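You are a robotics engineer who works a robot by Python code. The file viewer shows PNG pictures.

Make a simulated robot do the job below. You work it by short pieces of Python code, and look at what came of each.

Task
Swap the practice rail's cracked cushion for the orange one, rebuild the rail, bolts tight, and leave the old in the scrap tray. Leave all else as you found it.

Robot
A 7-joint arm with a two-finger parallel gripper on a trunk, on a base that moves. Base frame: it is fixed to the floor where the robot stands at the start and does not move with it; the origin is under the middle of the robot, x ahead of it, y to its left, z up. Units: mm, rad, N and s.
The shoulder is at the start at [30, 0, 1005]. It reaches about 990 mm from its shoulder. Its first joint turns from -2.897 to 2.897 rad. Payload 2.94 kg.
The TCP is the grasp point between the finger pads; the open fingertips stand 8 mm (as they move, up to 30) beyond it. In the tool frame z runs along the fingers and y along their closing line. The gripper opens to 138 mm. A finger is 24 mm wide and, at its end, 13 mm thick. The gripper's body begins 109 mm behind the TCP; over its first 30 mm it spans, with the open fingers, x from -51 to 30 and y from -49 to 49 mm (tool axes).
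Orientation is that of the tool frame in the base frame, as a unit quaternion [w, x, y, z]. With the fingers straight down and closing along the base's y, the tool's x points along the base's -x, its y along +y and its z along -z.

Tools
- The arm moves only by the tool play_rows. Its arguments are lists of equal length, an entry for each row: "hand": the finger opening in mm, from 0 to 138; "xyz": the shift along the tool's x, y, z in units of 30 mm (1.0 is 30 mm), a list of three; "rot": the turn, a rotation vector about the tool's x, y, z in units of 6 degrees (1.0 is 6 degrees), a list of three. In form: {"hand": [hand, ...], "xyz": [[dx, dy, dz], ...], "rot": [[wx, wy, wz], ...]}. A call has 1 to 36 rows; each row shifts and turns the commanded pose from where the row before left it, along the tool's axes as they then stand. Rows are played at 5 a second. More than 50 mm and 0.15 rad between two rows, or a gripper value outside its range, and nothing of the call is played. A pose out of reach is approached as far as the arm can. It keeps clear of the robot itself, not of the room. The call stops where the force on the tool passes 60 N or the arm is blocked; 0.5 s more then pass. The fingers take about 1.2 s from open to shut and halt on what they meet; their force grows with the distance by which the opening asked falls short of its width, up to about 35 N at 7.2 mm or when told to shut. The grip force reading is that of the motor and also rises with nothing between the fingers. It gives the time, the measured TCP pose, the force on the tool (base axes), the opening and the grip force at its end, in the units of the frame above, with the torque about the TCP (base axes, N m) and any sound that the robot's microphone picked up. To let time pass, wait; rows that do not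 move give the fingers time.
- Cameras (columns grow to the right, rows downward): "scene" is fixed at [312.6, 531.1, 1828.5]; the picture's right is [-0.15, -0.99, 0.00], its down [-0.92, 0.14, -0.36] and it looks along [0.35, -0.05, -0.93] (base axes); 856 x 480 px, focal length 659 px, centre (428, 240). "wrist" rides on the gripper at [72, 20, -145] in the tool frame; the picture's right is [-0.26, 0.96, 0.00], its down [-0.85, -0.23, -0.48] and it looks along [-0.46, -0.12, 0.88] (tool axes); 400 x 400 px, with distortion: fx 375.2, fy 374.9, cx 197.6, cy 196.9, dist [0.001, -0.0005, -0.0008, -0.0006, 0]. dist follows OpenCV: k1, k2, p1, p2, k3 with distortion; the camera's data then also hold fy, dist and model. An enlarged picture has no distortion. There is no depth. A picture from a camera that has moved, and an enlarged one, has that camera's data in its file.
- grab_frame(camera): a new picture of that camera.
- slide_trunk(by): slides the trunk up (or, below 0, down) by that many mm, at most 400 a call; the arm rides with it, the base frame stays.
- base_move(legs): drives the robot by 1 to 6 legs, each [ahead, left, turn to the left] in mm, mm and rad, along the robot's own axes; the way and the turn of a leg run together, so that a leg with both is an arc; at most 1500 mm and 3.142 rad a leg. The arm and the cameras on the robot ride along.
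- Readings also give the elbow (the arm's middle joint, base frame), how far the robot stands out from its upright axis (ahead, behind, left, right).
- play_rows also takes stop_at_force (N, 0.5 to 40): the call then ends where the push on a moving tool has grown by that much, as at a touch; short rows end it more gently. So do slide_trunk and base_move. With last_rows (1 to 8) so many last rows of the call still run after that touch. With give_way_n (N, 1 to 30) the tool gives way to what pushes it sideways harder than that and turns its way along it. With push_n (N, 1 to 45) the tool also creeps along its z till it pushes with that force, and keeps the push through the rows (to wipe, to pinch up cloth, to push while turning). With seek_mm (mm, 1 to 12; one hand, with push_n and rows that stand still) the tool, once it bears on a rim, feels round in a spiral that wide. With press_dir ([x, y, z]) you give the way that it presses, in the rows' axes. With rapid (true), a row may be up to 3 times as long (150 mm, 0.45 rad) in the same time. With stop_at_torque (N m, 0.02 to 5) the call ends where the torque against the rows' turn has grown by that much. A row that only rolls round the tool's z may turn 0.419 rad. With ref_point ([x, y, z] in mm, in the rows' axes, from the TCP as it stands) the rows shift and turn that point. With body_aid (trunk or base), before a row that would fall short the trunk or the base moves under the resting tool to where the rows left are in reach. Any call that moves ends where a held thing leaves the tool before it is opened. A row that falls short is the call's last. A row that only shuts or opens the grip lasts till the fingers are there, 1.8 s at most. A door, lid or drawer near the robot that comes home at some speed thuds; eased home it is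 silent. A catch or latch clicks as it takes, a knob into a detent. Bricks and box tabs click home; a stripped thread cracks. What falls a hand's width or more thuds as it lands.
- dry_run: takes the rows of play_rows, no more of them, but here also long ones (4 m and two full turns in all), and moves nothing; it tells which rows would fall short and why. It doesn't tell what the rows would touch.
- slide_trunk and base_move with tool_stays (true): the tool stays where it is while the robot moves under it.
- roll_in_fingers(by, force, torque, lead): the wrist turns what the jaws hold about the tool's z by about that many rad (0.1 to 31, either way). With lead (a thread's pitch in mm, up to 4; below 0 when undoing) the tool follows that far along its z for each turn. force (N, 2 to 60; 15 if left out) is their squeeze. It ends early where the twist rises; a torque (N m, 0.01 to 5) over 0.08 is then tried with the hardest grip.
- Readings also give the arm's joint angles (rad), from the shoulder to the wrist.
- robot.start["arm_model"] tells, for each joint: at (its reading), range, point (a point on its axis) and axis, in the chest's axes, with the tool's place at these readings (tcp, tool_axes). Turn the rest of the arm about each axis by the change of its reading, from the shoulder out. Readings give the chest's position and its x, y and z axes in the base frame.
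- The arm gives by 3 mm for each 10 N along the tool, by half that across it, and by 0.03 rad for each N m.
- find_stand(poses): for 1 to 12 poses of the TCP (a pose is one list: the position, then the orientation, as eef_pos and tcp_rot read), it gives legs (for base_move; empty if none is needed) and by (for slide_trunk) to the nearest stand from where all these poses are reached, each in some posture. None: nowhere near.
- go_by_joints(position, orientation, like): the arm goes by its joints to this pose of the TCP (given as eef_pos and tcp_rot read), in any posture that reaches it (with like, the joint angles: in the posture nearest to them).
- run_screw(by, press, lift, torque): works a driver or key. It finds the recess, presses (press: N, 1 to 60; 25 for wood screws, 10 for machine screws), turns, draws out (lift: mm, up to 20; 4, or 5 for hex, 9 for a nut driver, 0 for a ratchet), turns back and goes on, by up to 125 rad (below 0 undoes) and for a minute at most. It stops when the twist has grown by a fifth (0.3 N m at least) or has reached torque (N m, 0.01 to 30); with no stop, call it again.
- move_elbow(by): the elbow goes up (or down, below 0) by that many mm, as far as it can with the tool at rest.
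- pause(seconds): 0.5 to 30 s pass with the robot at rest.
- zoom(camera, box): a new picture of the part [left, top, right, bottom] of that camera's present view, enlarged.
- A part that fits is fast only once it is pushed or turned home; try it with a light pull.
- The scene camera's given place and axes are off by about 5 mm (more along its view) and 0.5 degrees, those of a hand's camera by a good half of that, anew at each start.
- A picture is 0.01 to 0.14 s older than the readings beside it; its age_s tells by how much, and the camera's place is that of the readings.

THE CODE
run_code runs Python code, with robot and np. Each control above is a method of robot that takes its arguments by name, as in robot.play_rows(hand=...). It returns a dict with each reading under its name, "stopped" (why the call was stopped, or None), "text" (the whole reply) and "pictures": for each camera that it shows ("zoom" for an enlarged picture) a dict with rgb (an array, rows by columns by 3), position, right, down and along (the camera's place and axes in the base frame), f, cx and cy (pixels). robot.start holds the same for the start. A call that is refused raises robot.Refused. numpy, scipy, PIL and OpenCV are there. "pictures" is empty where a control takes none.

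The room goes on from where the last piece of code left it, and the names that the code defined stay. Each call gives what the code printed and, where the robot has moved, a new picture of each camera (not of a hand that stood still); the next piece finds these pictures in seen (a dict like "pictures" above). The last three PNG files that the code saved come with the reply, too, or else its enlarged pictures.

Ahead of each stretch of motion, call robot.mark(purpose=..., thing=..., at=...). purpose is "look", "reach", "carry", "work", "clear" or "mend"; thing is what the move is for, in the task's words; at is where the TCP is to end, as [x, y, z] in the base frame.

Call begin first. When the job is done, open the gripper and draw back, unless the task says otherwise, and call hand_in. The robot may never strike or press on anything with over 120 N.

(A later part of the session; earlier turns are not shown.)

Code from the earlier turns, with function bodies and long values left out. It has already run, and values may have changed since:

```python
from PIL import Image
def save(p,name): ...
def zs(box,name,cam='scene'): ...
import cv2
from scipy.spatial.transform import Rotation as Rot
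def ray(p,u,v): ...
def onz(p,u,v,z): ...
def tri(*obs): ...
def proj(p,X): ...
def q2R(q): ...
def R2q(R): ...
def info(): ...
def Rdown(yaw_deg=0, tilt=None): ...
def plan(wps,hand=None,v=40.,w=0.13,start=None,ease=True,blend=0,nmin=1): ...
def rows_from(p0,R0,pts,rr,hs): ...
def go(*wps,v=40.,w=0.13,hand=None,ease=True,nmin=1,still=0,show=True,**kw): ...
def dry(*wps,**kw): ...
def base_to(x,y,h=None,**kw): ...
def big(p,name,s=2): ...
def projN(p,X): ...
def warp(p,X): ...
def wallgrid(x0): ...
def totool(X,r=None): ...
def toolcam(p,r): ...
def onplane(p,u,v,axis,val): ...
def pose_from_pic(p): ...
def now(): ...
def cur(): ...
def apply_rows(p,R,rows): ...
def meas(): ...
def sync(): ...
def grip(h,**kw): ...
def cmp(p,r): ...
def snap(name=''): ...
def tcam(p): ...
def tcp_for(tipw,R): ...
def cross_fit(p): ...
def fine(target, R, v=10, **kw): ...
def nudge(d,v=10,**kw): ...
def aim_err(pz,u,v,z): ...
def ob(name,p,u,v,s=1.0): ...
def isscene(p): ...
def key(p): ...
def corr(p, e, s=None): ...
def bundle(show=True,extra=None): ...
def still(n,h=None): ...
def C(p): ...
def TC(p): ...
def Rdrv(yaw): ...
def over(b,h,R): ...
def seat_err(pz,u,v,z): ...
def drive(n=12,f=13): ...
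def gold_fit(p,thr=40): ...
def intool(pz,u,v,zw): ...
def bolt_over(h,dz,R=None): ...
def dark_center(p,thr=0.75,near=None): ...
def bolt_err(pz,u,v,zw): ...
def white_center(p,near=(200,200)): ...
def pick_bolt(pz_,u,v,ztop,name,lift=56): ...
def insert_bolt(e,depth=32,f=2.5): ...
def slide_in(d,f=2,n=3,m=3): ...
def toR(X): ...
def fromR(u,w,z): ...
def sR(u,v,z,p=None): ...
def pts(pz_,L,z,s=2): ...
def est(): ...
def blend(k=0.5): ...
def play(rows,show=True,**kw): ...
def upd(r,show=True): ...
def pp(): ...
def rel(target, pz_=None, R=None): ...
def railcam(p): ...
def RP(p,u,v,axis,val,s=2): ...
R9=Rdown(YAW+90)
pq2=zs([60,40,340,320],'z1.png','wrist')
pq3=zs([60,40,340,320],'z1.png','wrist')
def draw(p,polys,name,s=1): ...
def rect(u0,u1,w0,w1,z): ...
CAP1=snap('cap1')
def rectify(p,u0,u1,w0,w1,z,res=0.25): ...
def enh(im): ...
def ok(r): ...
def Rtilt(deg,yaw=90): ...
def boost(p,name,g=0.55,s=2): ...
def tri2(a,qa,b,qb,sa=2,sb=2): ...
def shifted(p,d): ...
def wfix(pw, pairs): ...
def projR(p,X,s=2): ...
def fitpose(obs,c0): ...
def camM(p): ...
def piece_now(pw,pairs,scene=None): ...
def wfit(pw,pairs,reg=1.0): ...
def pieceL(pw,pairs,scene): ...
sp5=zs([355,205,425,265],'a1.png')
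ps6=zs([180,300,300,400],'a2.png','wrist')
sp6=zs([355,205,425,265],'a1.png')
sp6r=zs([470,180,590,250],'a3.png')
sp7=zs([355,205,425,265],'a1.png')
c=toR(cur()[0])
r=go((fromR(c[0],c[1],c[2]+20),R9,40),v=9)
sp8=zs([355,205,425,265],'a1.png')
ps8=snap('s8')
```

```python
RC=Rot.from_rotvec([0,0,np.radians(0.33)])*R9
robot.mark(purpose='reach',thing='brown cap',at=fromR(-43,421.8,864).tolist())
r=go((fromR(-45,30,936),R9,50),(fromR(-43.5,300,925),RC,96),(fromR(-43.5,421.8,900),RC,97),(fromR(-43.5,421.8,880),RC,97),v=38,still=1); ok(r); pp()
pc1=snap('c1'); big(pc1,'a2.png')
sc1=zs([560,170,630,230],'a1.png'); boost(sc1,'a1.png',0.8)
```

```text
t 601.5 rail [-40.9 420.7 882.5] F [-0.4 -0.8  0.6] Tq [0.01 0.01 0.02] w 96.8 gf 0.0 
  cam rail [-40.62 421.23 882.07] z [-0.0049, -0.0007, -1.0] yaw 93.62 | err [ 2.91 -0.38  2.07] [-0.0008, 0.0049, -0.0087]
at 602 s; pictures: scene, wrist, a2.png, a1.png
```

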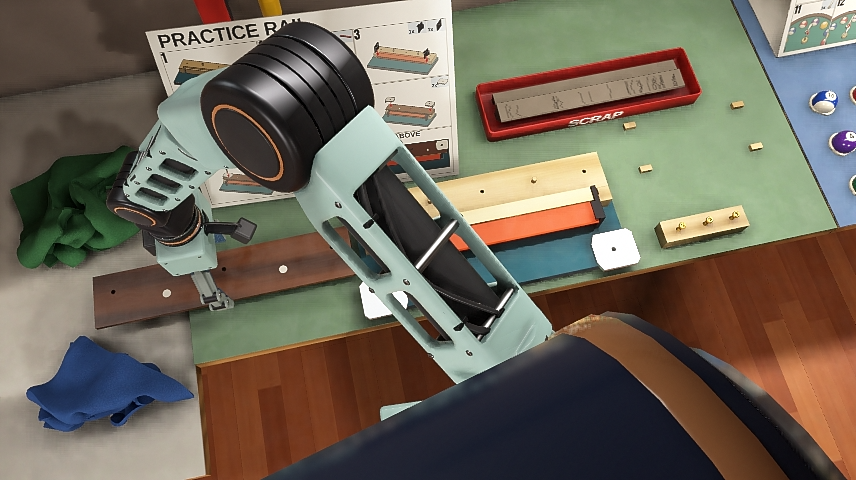

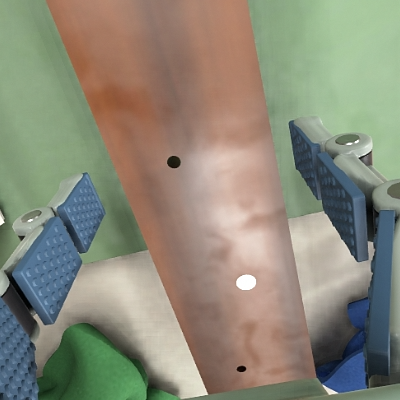

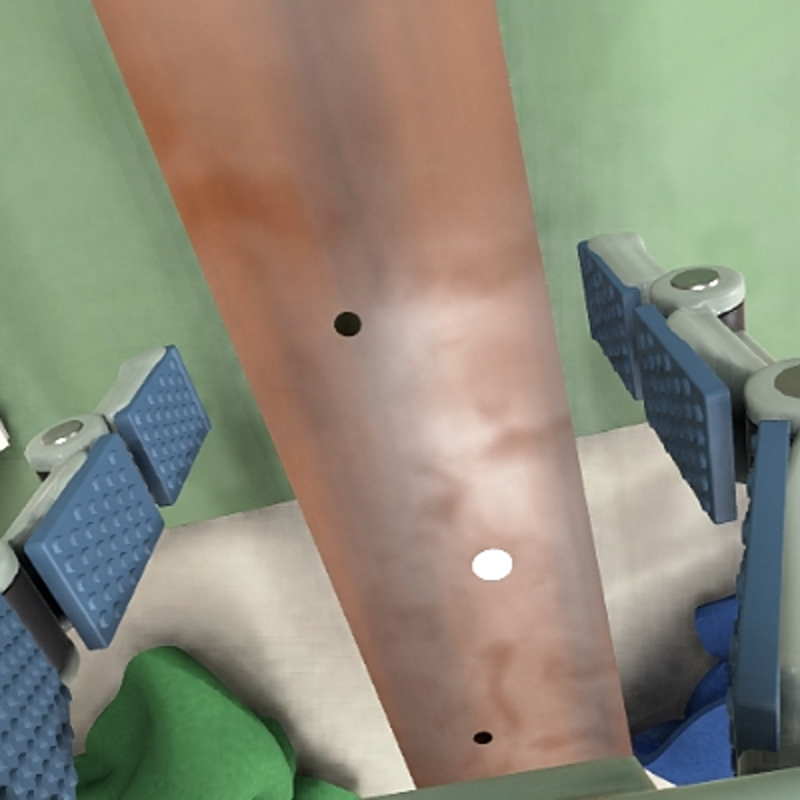

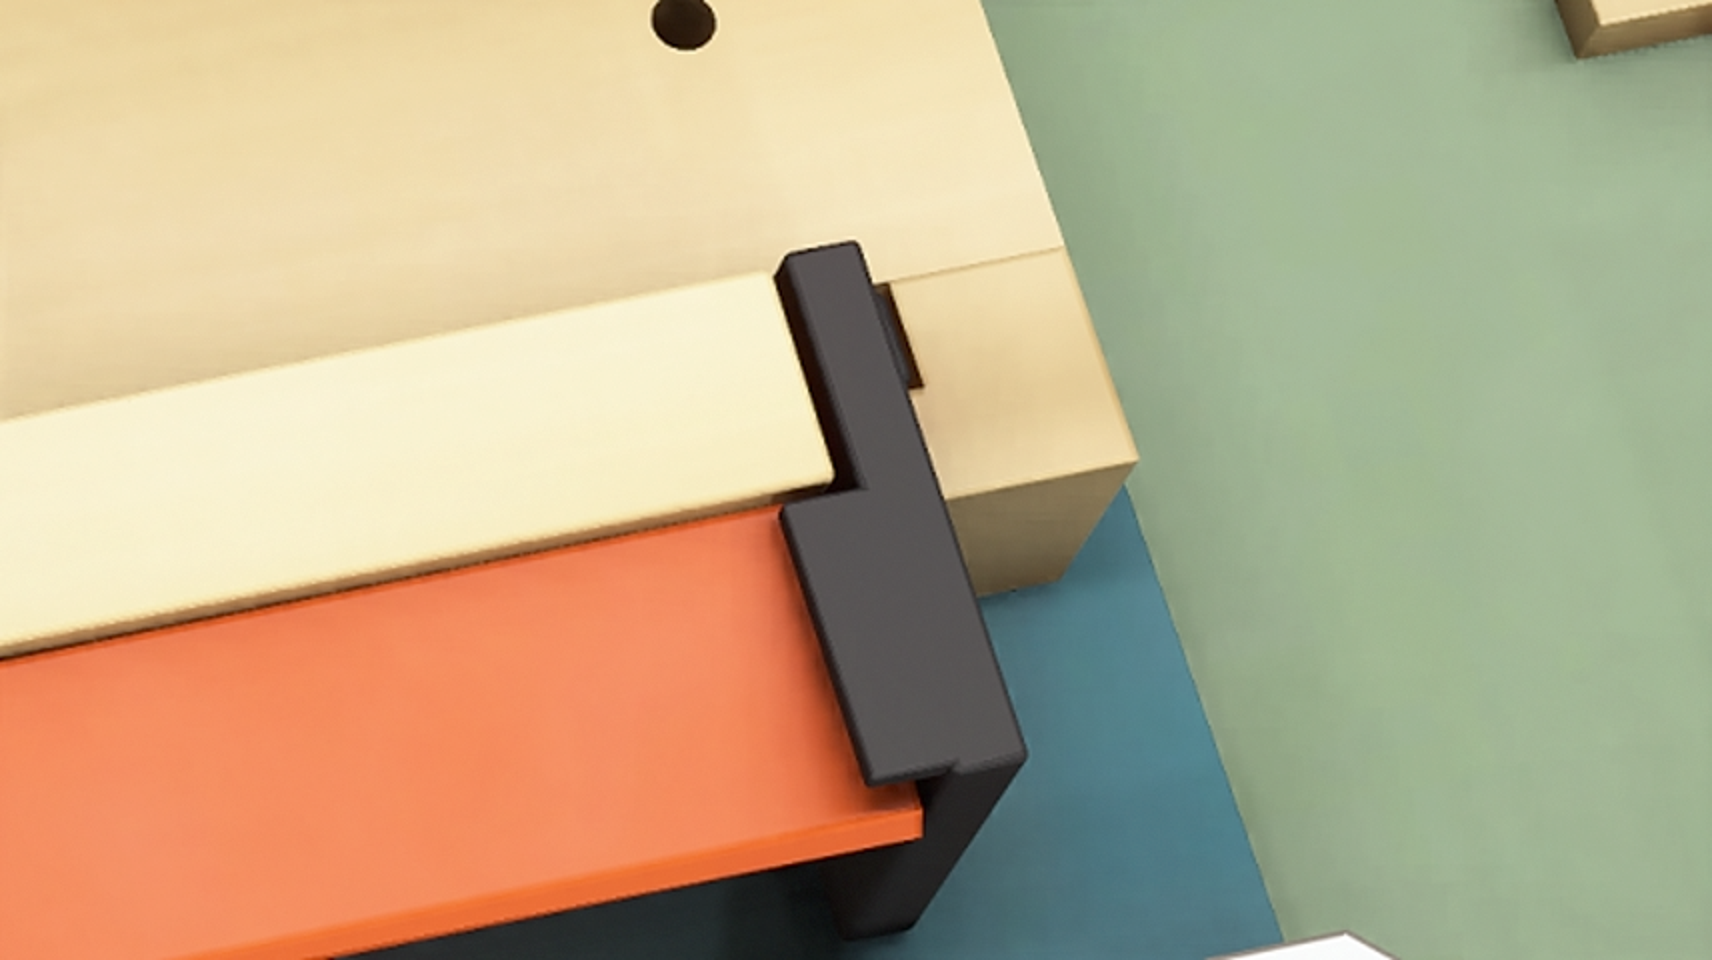

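```python
h=pts(pc1,[(347.5,324),(483,738)],845.6); e=pts(pc1,[(93,0),(414,788),(496,0),(632,757)],845.6); print(h,e)
yawc=np.degrees(np.arctan2(h[0,0]-h[1,0],h[1,1]-h[0,1])); print('cap yaw',yawc)
ur=np.interp(h[0,1],e[:2,1],e[:2,0]); uf=np.interp(h[0,1],e[2:,1],e[2:,0]); print(ur,uf)
t=rel(fromR((ur+uf)/2+0.5,h[0,1],864.3),pc1); print(toR(t))
RC2=Rot.from_rotvec([0,0,np.radians(0.25)])*RC
r=go((t+[0,0,6],RC2,95),(t,RC2,94),v=5,still=1); ok(r); pp()
pc2=snap('c2'); big(pc2,'a2.png')
```

```text
[[-31.67 421.58 845.6 ]
 [-32.5  591.26 845.6 ]] [[ -0.74 335.9  845.6 ]
 [ -1.05 612.8  845.6 ]
 [-83.84 358.   845.6 ]
 [-83.9  616.3  845.6 ]]
cap yaw 0.28104716456842865
-0.8386944132854296 -83.85077885690022
[-44.73 422.15 862.23]
t 603.0 rail [-42.3 420.6 863.1] F [-0.1  0.2 -0.3] Tq [ 0.01  0.01 -0.03] w 93.5 gf 0.1 
  cam rail [-41.29 420.62 863.23] z [-0.0048, 0.0, -1.0] yaw 94.13 | err [ 3.53 -1.29  1.  ] [0.0, 0.0048, -0.0043]
at 603 s; pictures: scene, wrist, a2.png
```

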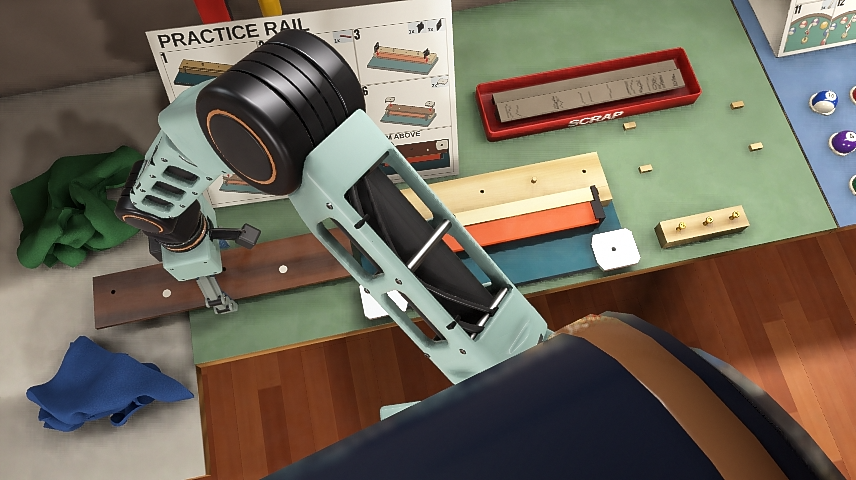

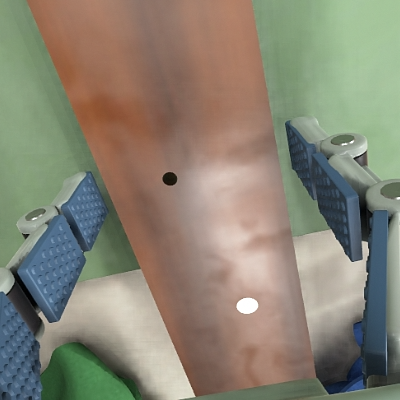

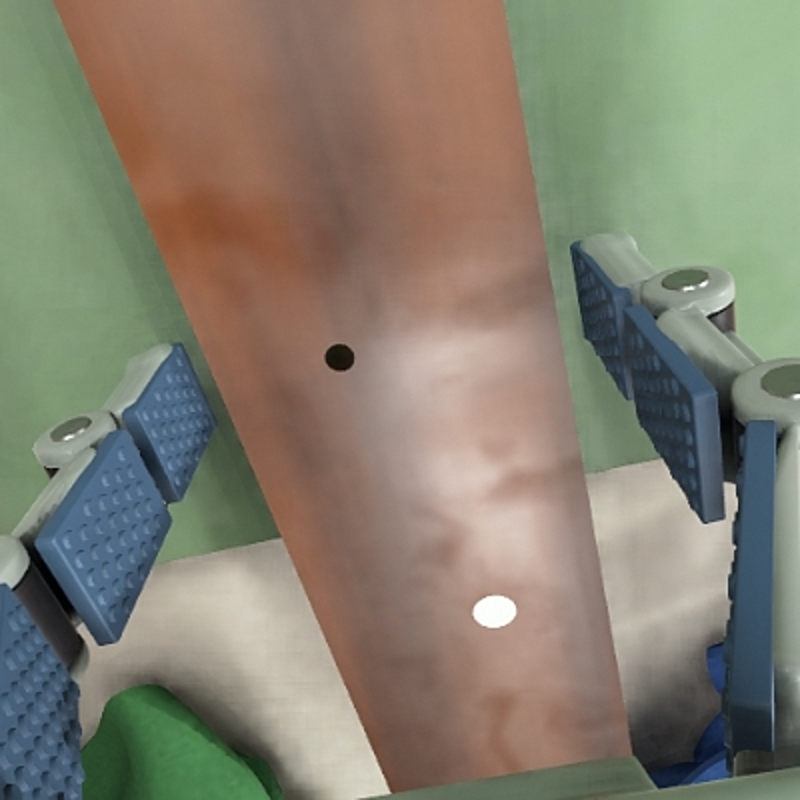

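```python
r=grip(0); 
pc3=zs([60,40,340,320],'a1.png','wrist')
if ok(r) and 80<r['width']<85:
    robot.mark(purpose='carry',thing='brown cap onto its dowels',at=fromR(-9.8,0.8,913.5).tolist())
    r=nudge([0,0,14],v=6); pp()
    pc4=zs([60,40,340,320],'a2.png','wrist')
    Image.fromarray(np.concatenate([pc3['rgb'],pc4['rgb'],pq2['rgb'],pq3['rgb']],1)).save('a1.png')
    for n in ('pq2','pq3'): 
        a,R=pose_from_pic(globals()[n]); M=R.as_matrix(); print(n,toR(a),M[:,2].round(4).tolist(),'yaw %.2f'%np.degrees(np.arctan2(-M[0,1],M[1,1])))
```

```text
t 604.3 rail [-42.5 420.5 863.2] F [ 0.8 -0.3 -0.6] Tq [-0.06  0.07 -0.03] w 82.9 gf 34.5 mean force: [0.28, -0.22, 0.14]
t 605.5 rail [-42.2 420.7 877.6] F [ 0.3 -0.7 -3.6] Tq [-0.03  0.07 -0.02] w 82.9 gf 34.5 
  cam rail [-42.32 420.77 877.32] z [-0.0053, -0.0014, -1.0] yaw 94.10 | err [ 2.5  -1.21  1.09] [-0.0014, 0.0052, -0.0047]
pq2 [-10.18   0.7  914.21] [-0.0087, 0.0033, -1.0] yaw 93.68
pq3 [ -9.46   1.1  953.49] [-0.0054, 0.0038, -1.0] yaw 93.59
at 606 s; pictures: scene, wrist, a2.png, a1.png
```

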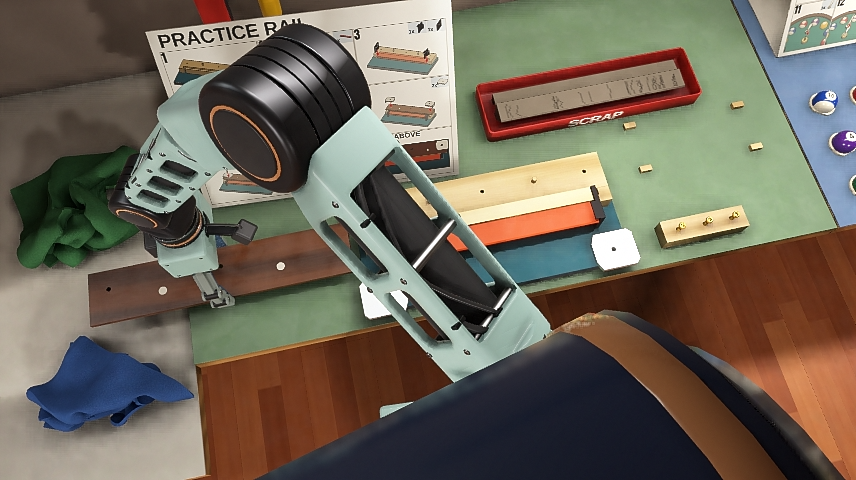

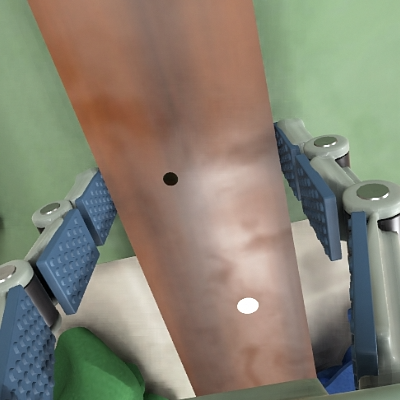

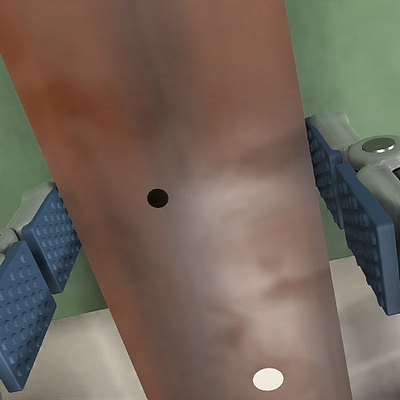

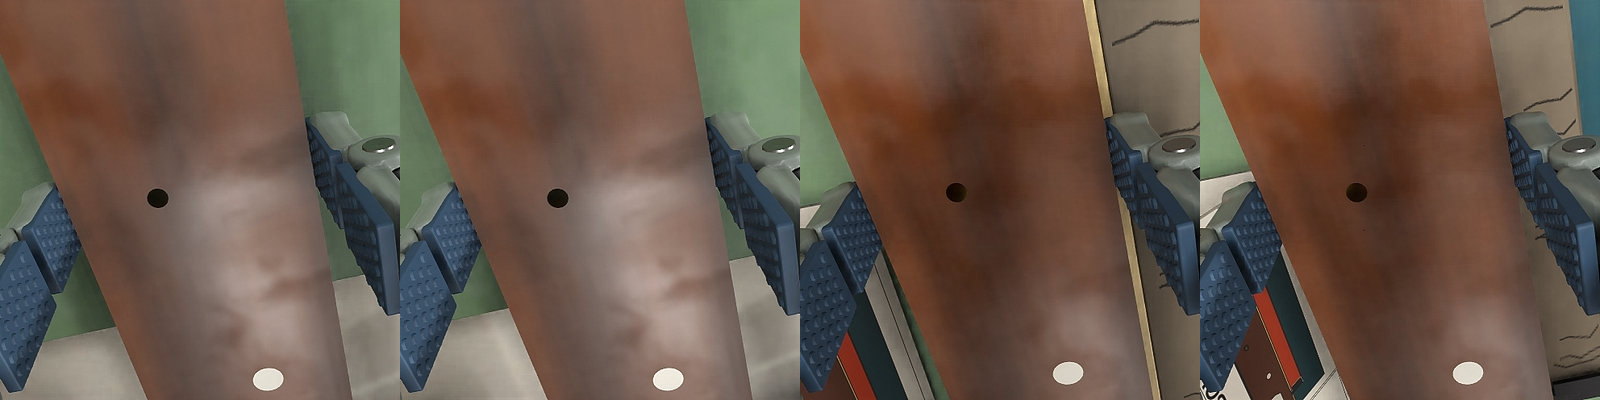

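```python
c=toR(cur()[0])
r=go((fromR(c[0],c[1],930),RC2),(fromR(-44,395,948),RC2),(fromR(-30,150,948),R9),(fromR(-11,20,948),R9),(fromR(-10.5,-0.5,944),R9),(fromR(-10.5,-0.5,934),R9),v=22,still=1); ok(r); pp()
pc5=snap('c5'); big(pc5,'a2.png')
sc5=zs([340,180,420,250],'a1.png'); boost(sc5,'a1.png',0.7)
sc5r=zs([560,140,640,210],'a3.png'); boost(sc5r,'a3.png',0.7)
```

```text
t 611.0 rail [-10.1  -3.1 935.2] F [-0.7 -0.3 -4.9] Tq [0.02 0.01 0.01] w 82.9 gf 34.3 
  cam rail [ -9.69  -3.29 932.79] z [-0.0005, -0.0028, -1.0] yaw 93.79 | err [ 0.99 -2.73 -1.21] [-0.0028, 0.0005, -0.0]
at 611 s; pictures: scene, wrist, a2.png, a1.png, a3.png
```

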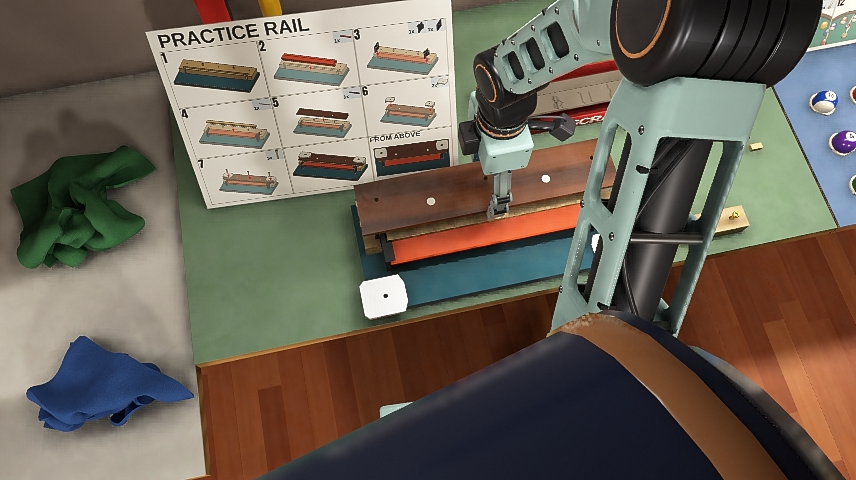

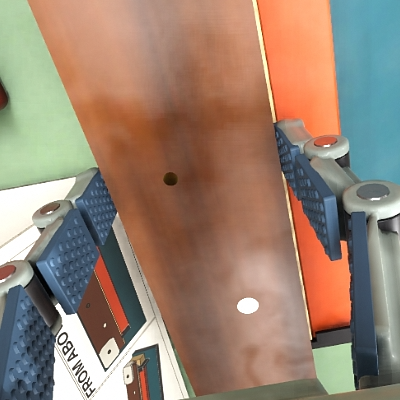

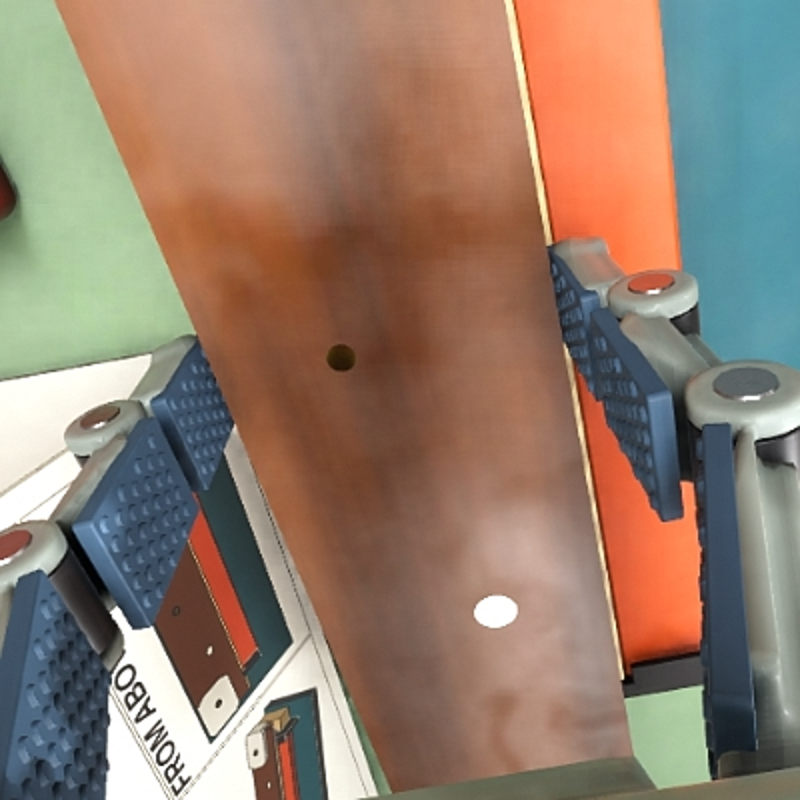

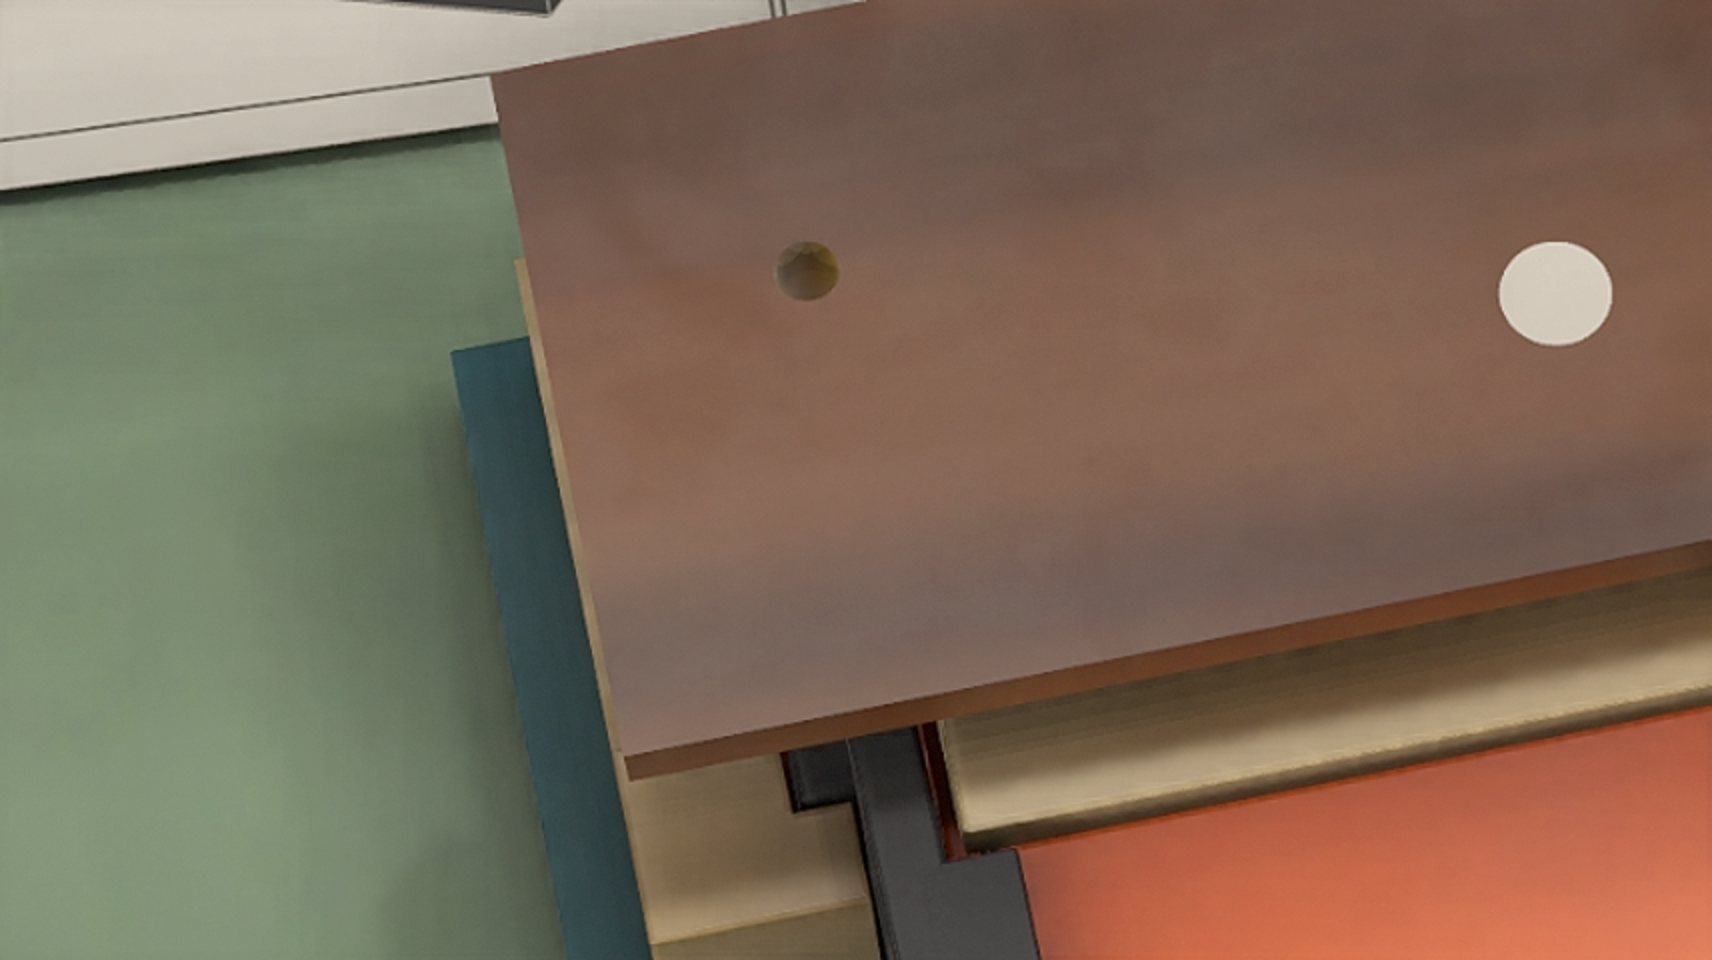

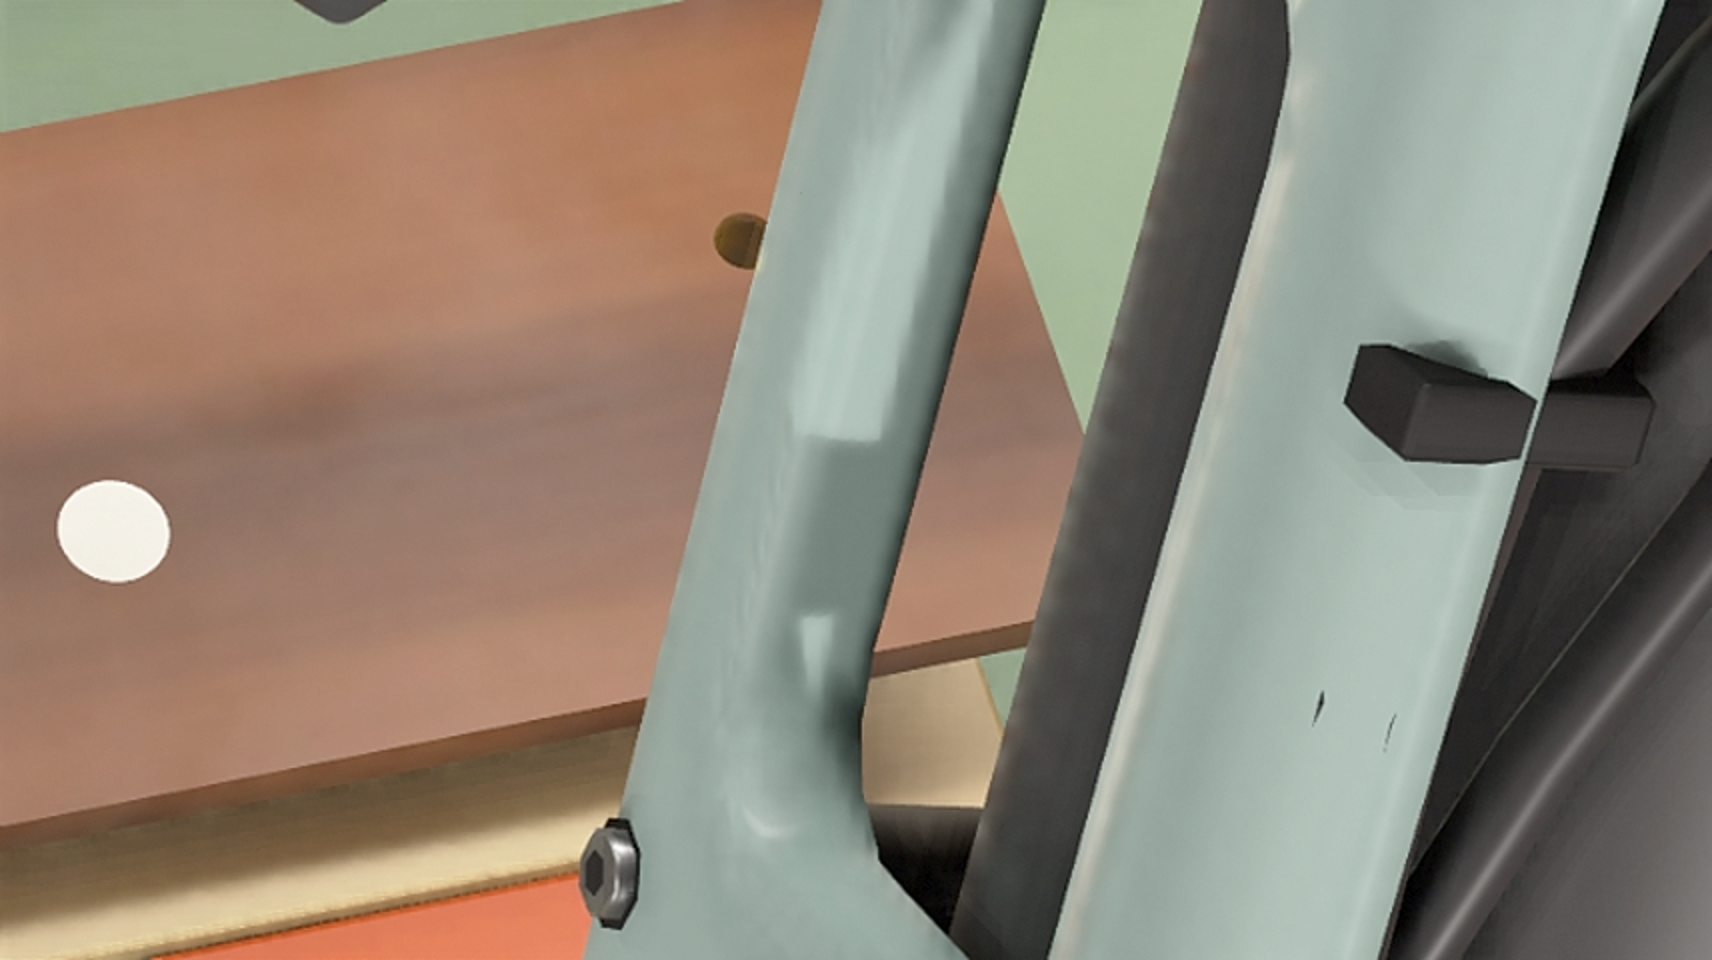

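```python
HL=RP(sp5,652,117,'z',871); HR=RP(sc1,684,21,'z',871); print('body holes',HL,HR,np.linalg.norm(HL-HR))
print('dot tri',tri2(sc5,(1556,293),pc5,(496,611)))
for z in (914,915,916,917):
    a=RP(sc5,807,271,'z',z); b=RP(sc5r,743,240,'z',z); print(z,a,b,np.linalg.norm(a-b).round(2),'dots',RP(sc5,1556,293,'z',z),RP(sc5r,113,531,'z',z))
print('wrist mid hole',pts(pc5,[(341,357),(496,611)],toR(pose_from_pic(pc5)[0])[2]-18))
```

```text
body holes [  0.1 170.2 871. ] [   0.48 -170.41  871.  ] 340.6071811708827
dot tri (array([-19.31,  87.82, 915.25]), np.float64(1.68))
914 [  2.09 168.24 914.  ] [   2.41 -172.93  914.  ] 341.17 dots [-17.89  87.9  914.  ] [-17.82 -92.8  914.  ]
915 [  1.64 168.26 915.  ] [   1.96 -172.54  915.  ] 340.8 dots [-18.33  88.   915.  ] [-18.25 -92.49 915.  ]
916 [  1.18 168.28 916.  ] [   1.5  -172.15  916.  ] 340.43 dots [-18.76  88.11 916.  ] [-18.69 -92.19 916.  ]
917 [  0.73 168.3  917.  ] [   1.05 -171.75  917.  ] 340.06 dots [-19.19  88.22 917.  ] [-19.12 -91.88 917.  ]
wrist mid hole [[  0.08  -2.39 914.79]
 [-20.04  87.74 914.79]]
at 611 s; pictures: none, as the robot has not moved
```

```python
c=toR(cur()[0])
r=go((fromR(c[0]-0.8,c[1]+1.1,c[2]-2),R9),(fromR(c[0]-0.8,c[1]+1.1,c[2]-6),R9),v=1.5,ease=False,stop_at_force=3); ok(r); pp()
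sc6=zs([340,180,420,250],'a1.png'); sc6r=zs([560,140,640,210],'a3.png')
def blob(p,uv,rad,dark=True,s=2):
    # centre of a round spot near uv (2x coordinates), by its edge
    im=cv2.resize(p['rgb'],None,fx=s,fy=s,interpolation=cv2.INTER_CUBIC).astype(np.float32); g=im.sum(2)
    x0,y0=int(uv[0]),int(uv[1]); W=int(rad*1.9); sub=g[max(y0-W,0):y0+W,max(x0-W,0):x0+W]
    th=(np.percentile(sub,8 if dark else 92)+np.median(sub))/2; m=(sub<th if dark else sub>th).astype(np.uint8)
    n,lab,st,cen=cv2.connectedComponentsWithStats(m); k=1+np.argmax(st[1:,4]); return cen[k]+[max(x0-W,0),max(y0-W,0)]+0.5,st[k]
dl,_=blob(sc6,(1545,320),55,False); dr,_2=blob(sc6r,(90,560),55,False); print(dl,_,dr,_2)
def capdots(sl,dl,sr,dr,L=180.45):
    best=min(np.arange(890,920,0.05),key=lambda z:abs(np.linalg.norm(RP(sl,*dl,'z',z)-RP(sr,*dr,'z',z))-L)); return RP(sl,*dl,'z',best),RP(sr,*dr,'z',best)
d0=blob(sc5,(1556,293),55,False)[0]; d1=blob(sc5r,(113,531),55,False)[0]; A0=RP(sc5,*d0,'z',915.4); B0=RP(sc5r,*d1,'z',915.4); LD=np.linalg.norm(A0-B0)
TA=A0+[-1.35,1.95,0]; TB=B0+[-1.3,1.95,0]; print('targets',TA,TB,LD)
A,B=capdots(sc6,dl,sc6r,dr,LD); print(A,B,'need',TA-A,TB-B)
boost(sc6,'a1.png',0.7); boost(sc6r,'a3.png',0.7)
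```

```text
t 612.3 rail [ -9.2  -2.2 928.2] F [-0.3 -0.1 -5.2] Tq [-0.01  0.04 -0.01] w 82.9 gf 34.1 
  cam rail [-10.79  -0.26 928.04] z [0.0011, 0.0003, -1.0] yaw 93.81 | err [ 0.57 -0.83  0.04] [0.0003, -0.0011, 0.0004]
[1534.61  323.31] [  37   56  113  103 9108] [ 84.68 565.97] [  29   60  111  100 8739]
targets [-19.9   90.03 915.4 ] [-19.77 -90.49 915.4 ] 180.52107670665643
[-18.72  90.44 908.75] [-19.08 -90.07 908.75] need [-1.18 -0.41  6.65] [-0.69 -0.41  6.65]
at 612 s; pictures: scene, wrist, a1.png, a3.png
```

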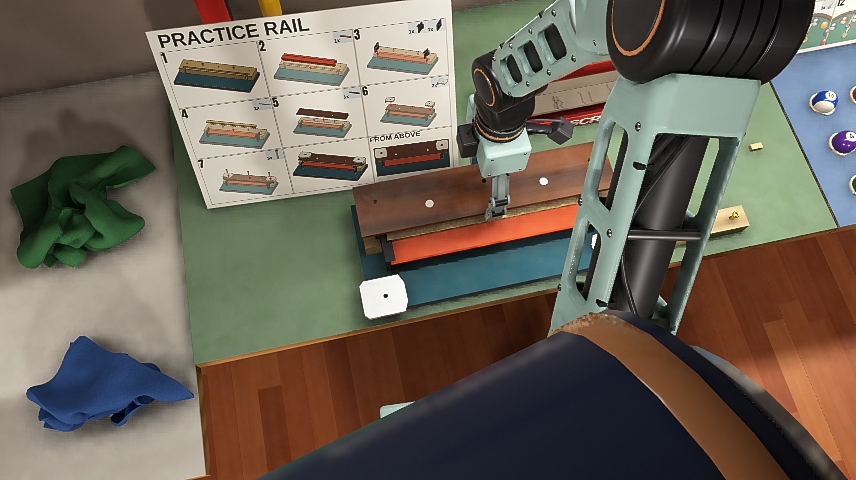

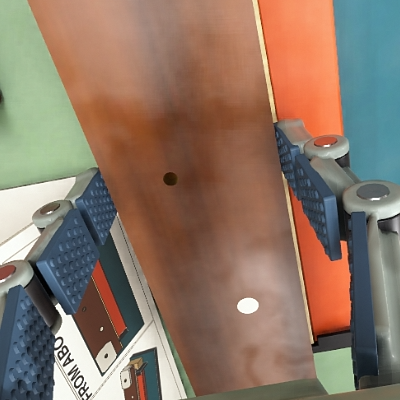

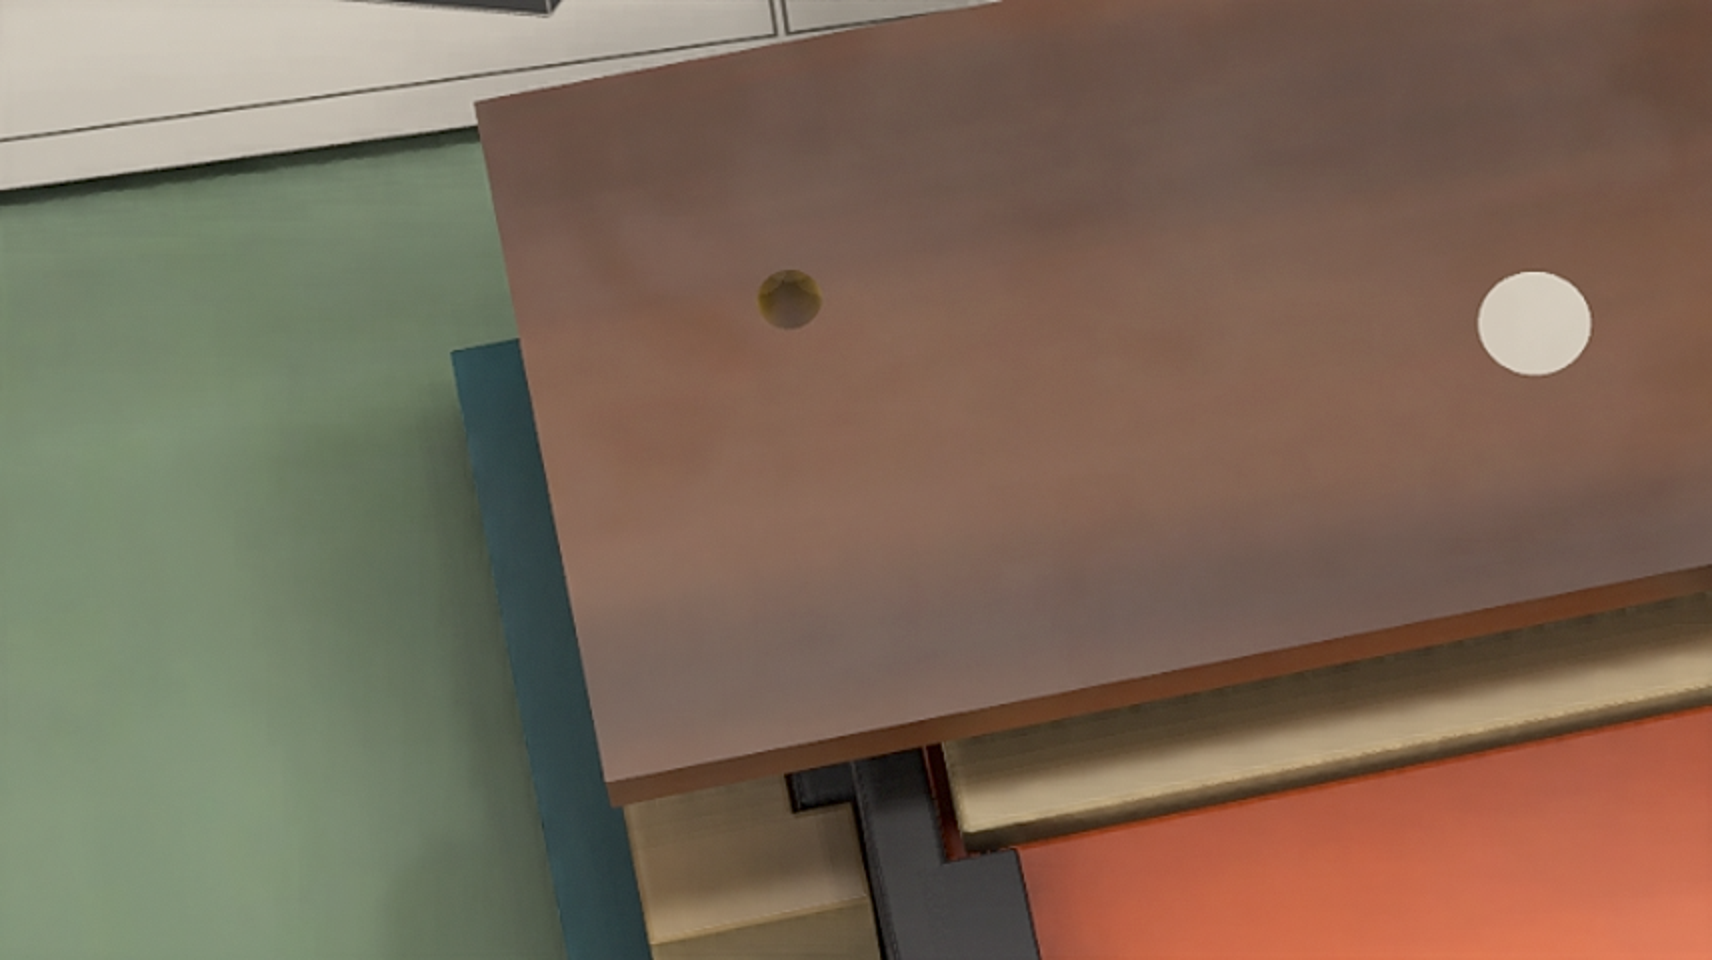

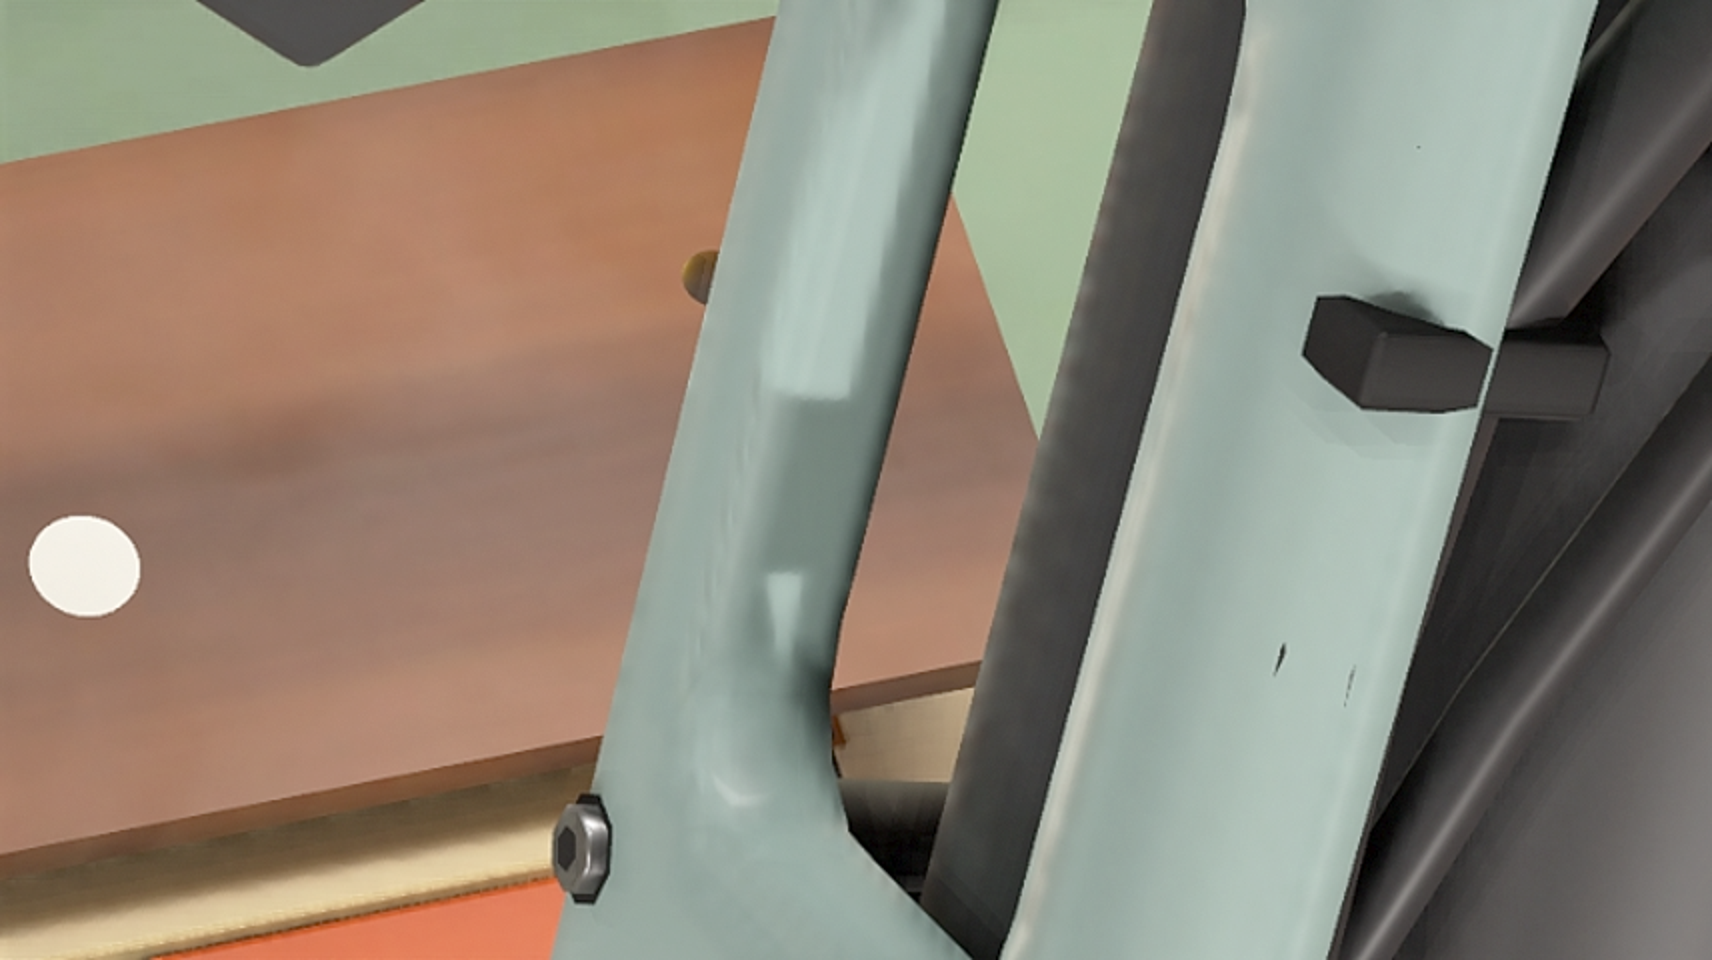

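```python
c=toR(cur()[0])
r=go((fromR(c[0]-0.3,c[1]-0.1,c[2]-1.5),R9),(fromR(c[0]-0.3,c[1]-0.1,c[2]-17),R9),v=1.6,ease=False,stop_at_force=6); ok(r); pp()
sc7=zs([340,180,420,250],'a1.png'); sc7r=zs([540,140,620,210],'a3.png')
boost(sc7,'a1.png',0.7); boost(sc7r,'a3.png',0.7)
```

```text
t 615.3 rail [-10.2  -1.4 914. ] F [ 0.1 -0.2 -4.2] Tq [0.03 0.02 0.04] w 82.9 gf 35.4 stopped in row 11: the force on the tool changed by as much as was asked
!!! stopped in row 11: the force on the tool changed by as much as was asked; the commanded pose now lies on the row's line, as far along as the tool got
  cam rail [ -9.3   -1.68 912.55] z [-0.0005, 0.0021, -1.0] yaw 93.88 | err [ 2.44 -2.02 -0.73] [0.0021, 0.0005, 0.0016]
at 615 s; pictures: scene, wrist, a1.png, a3.png
```

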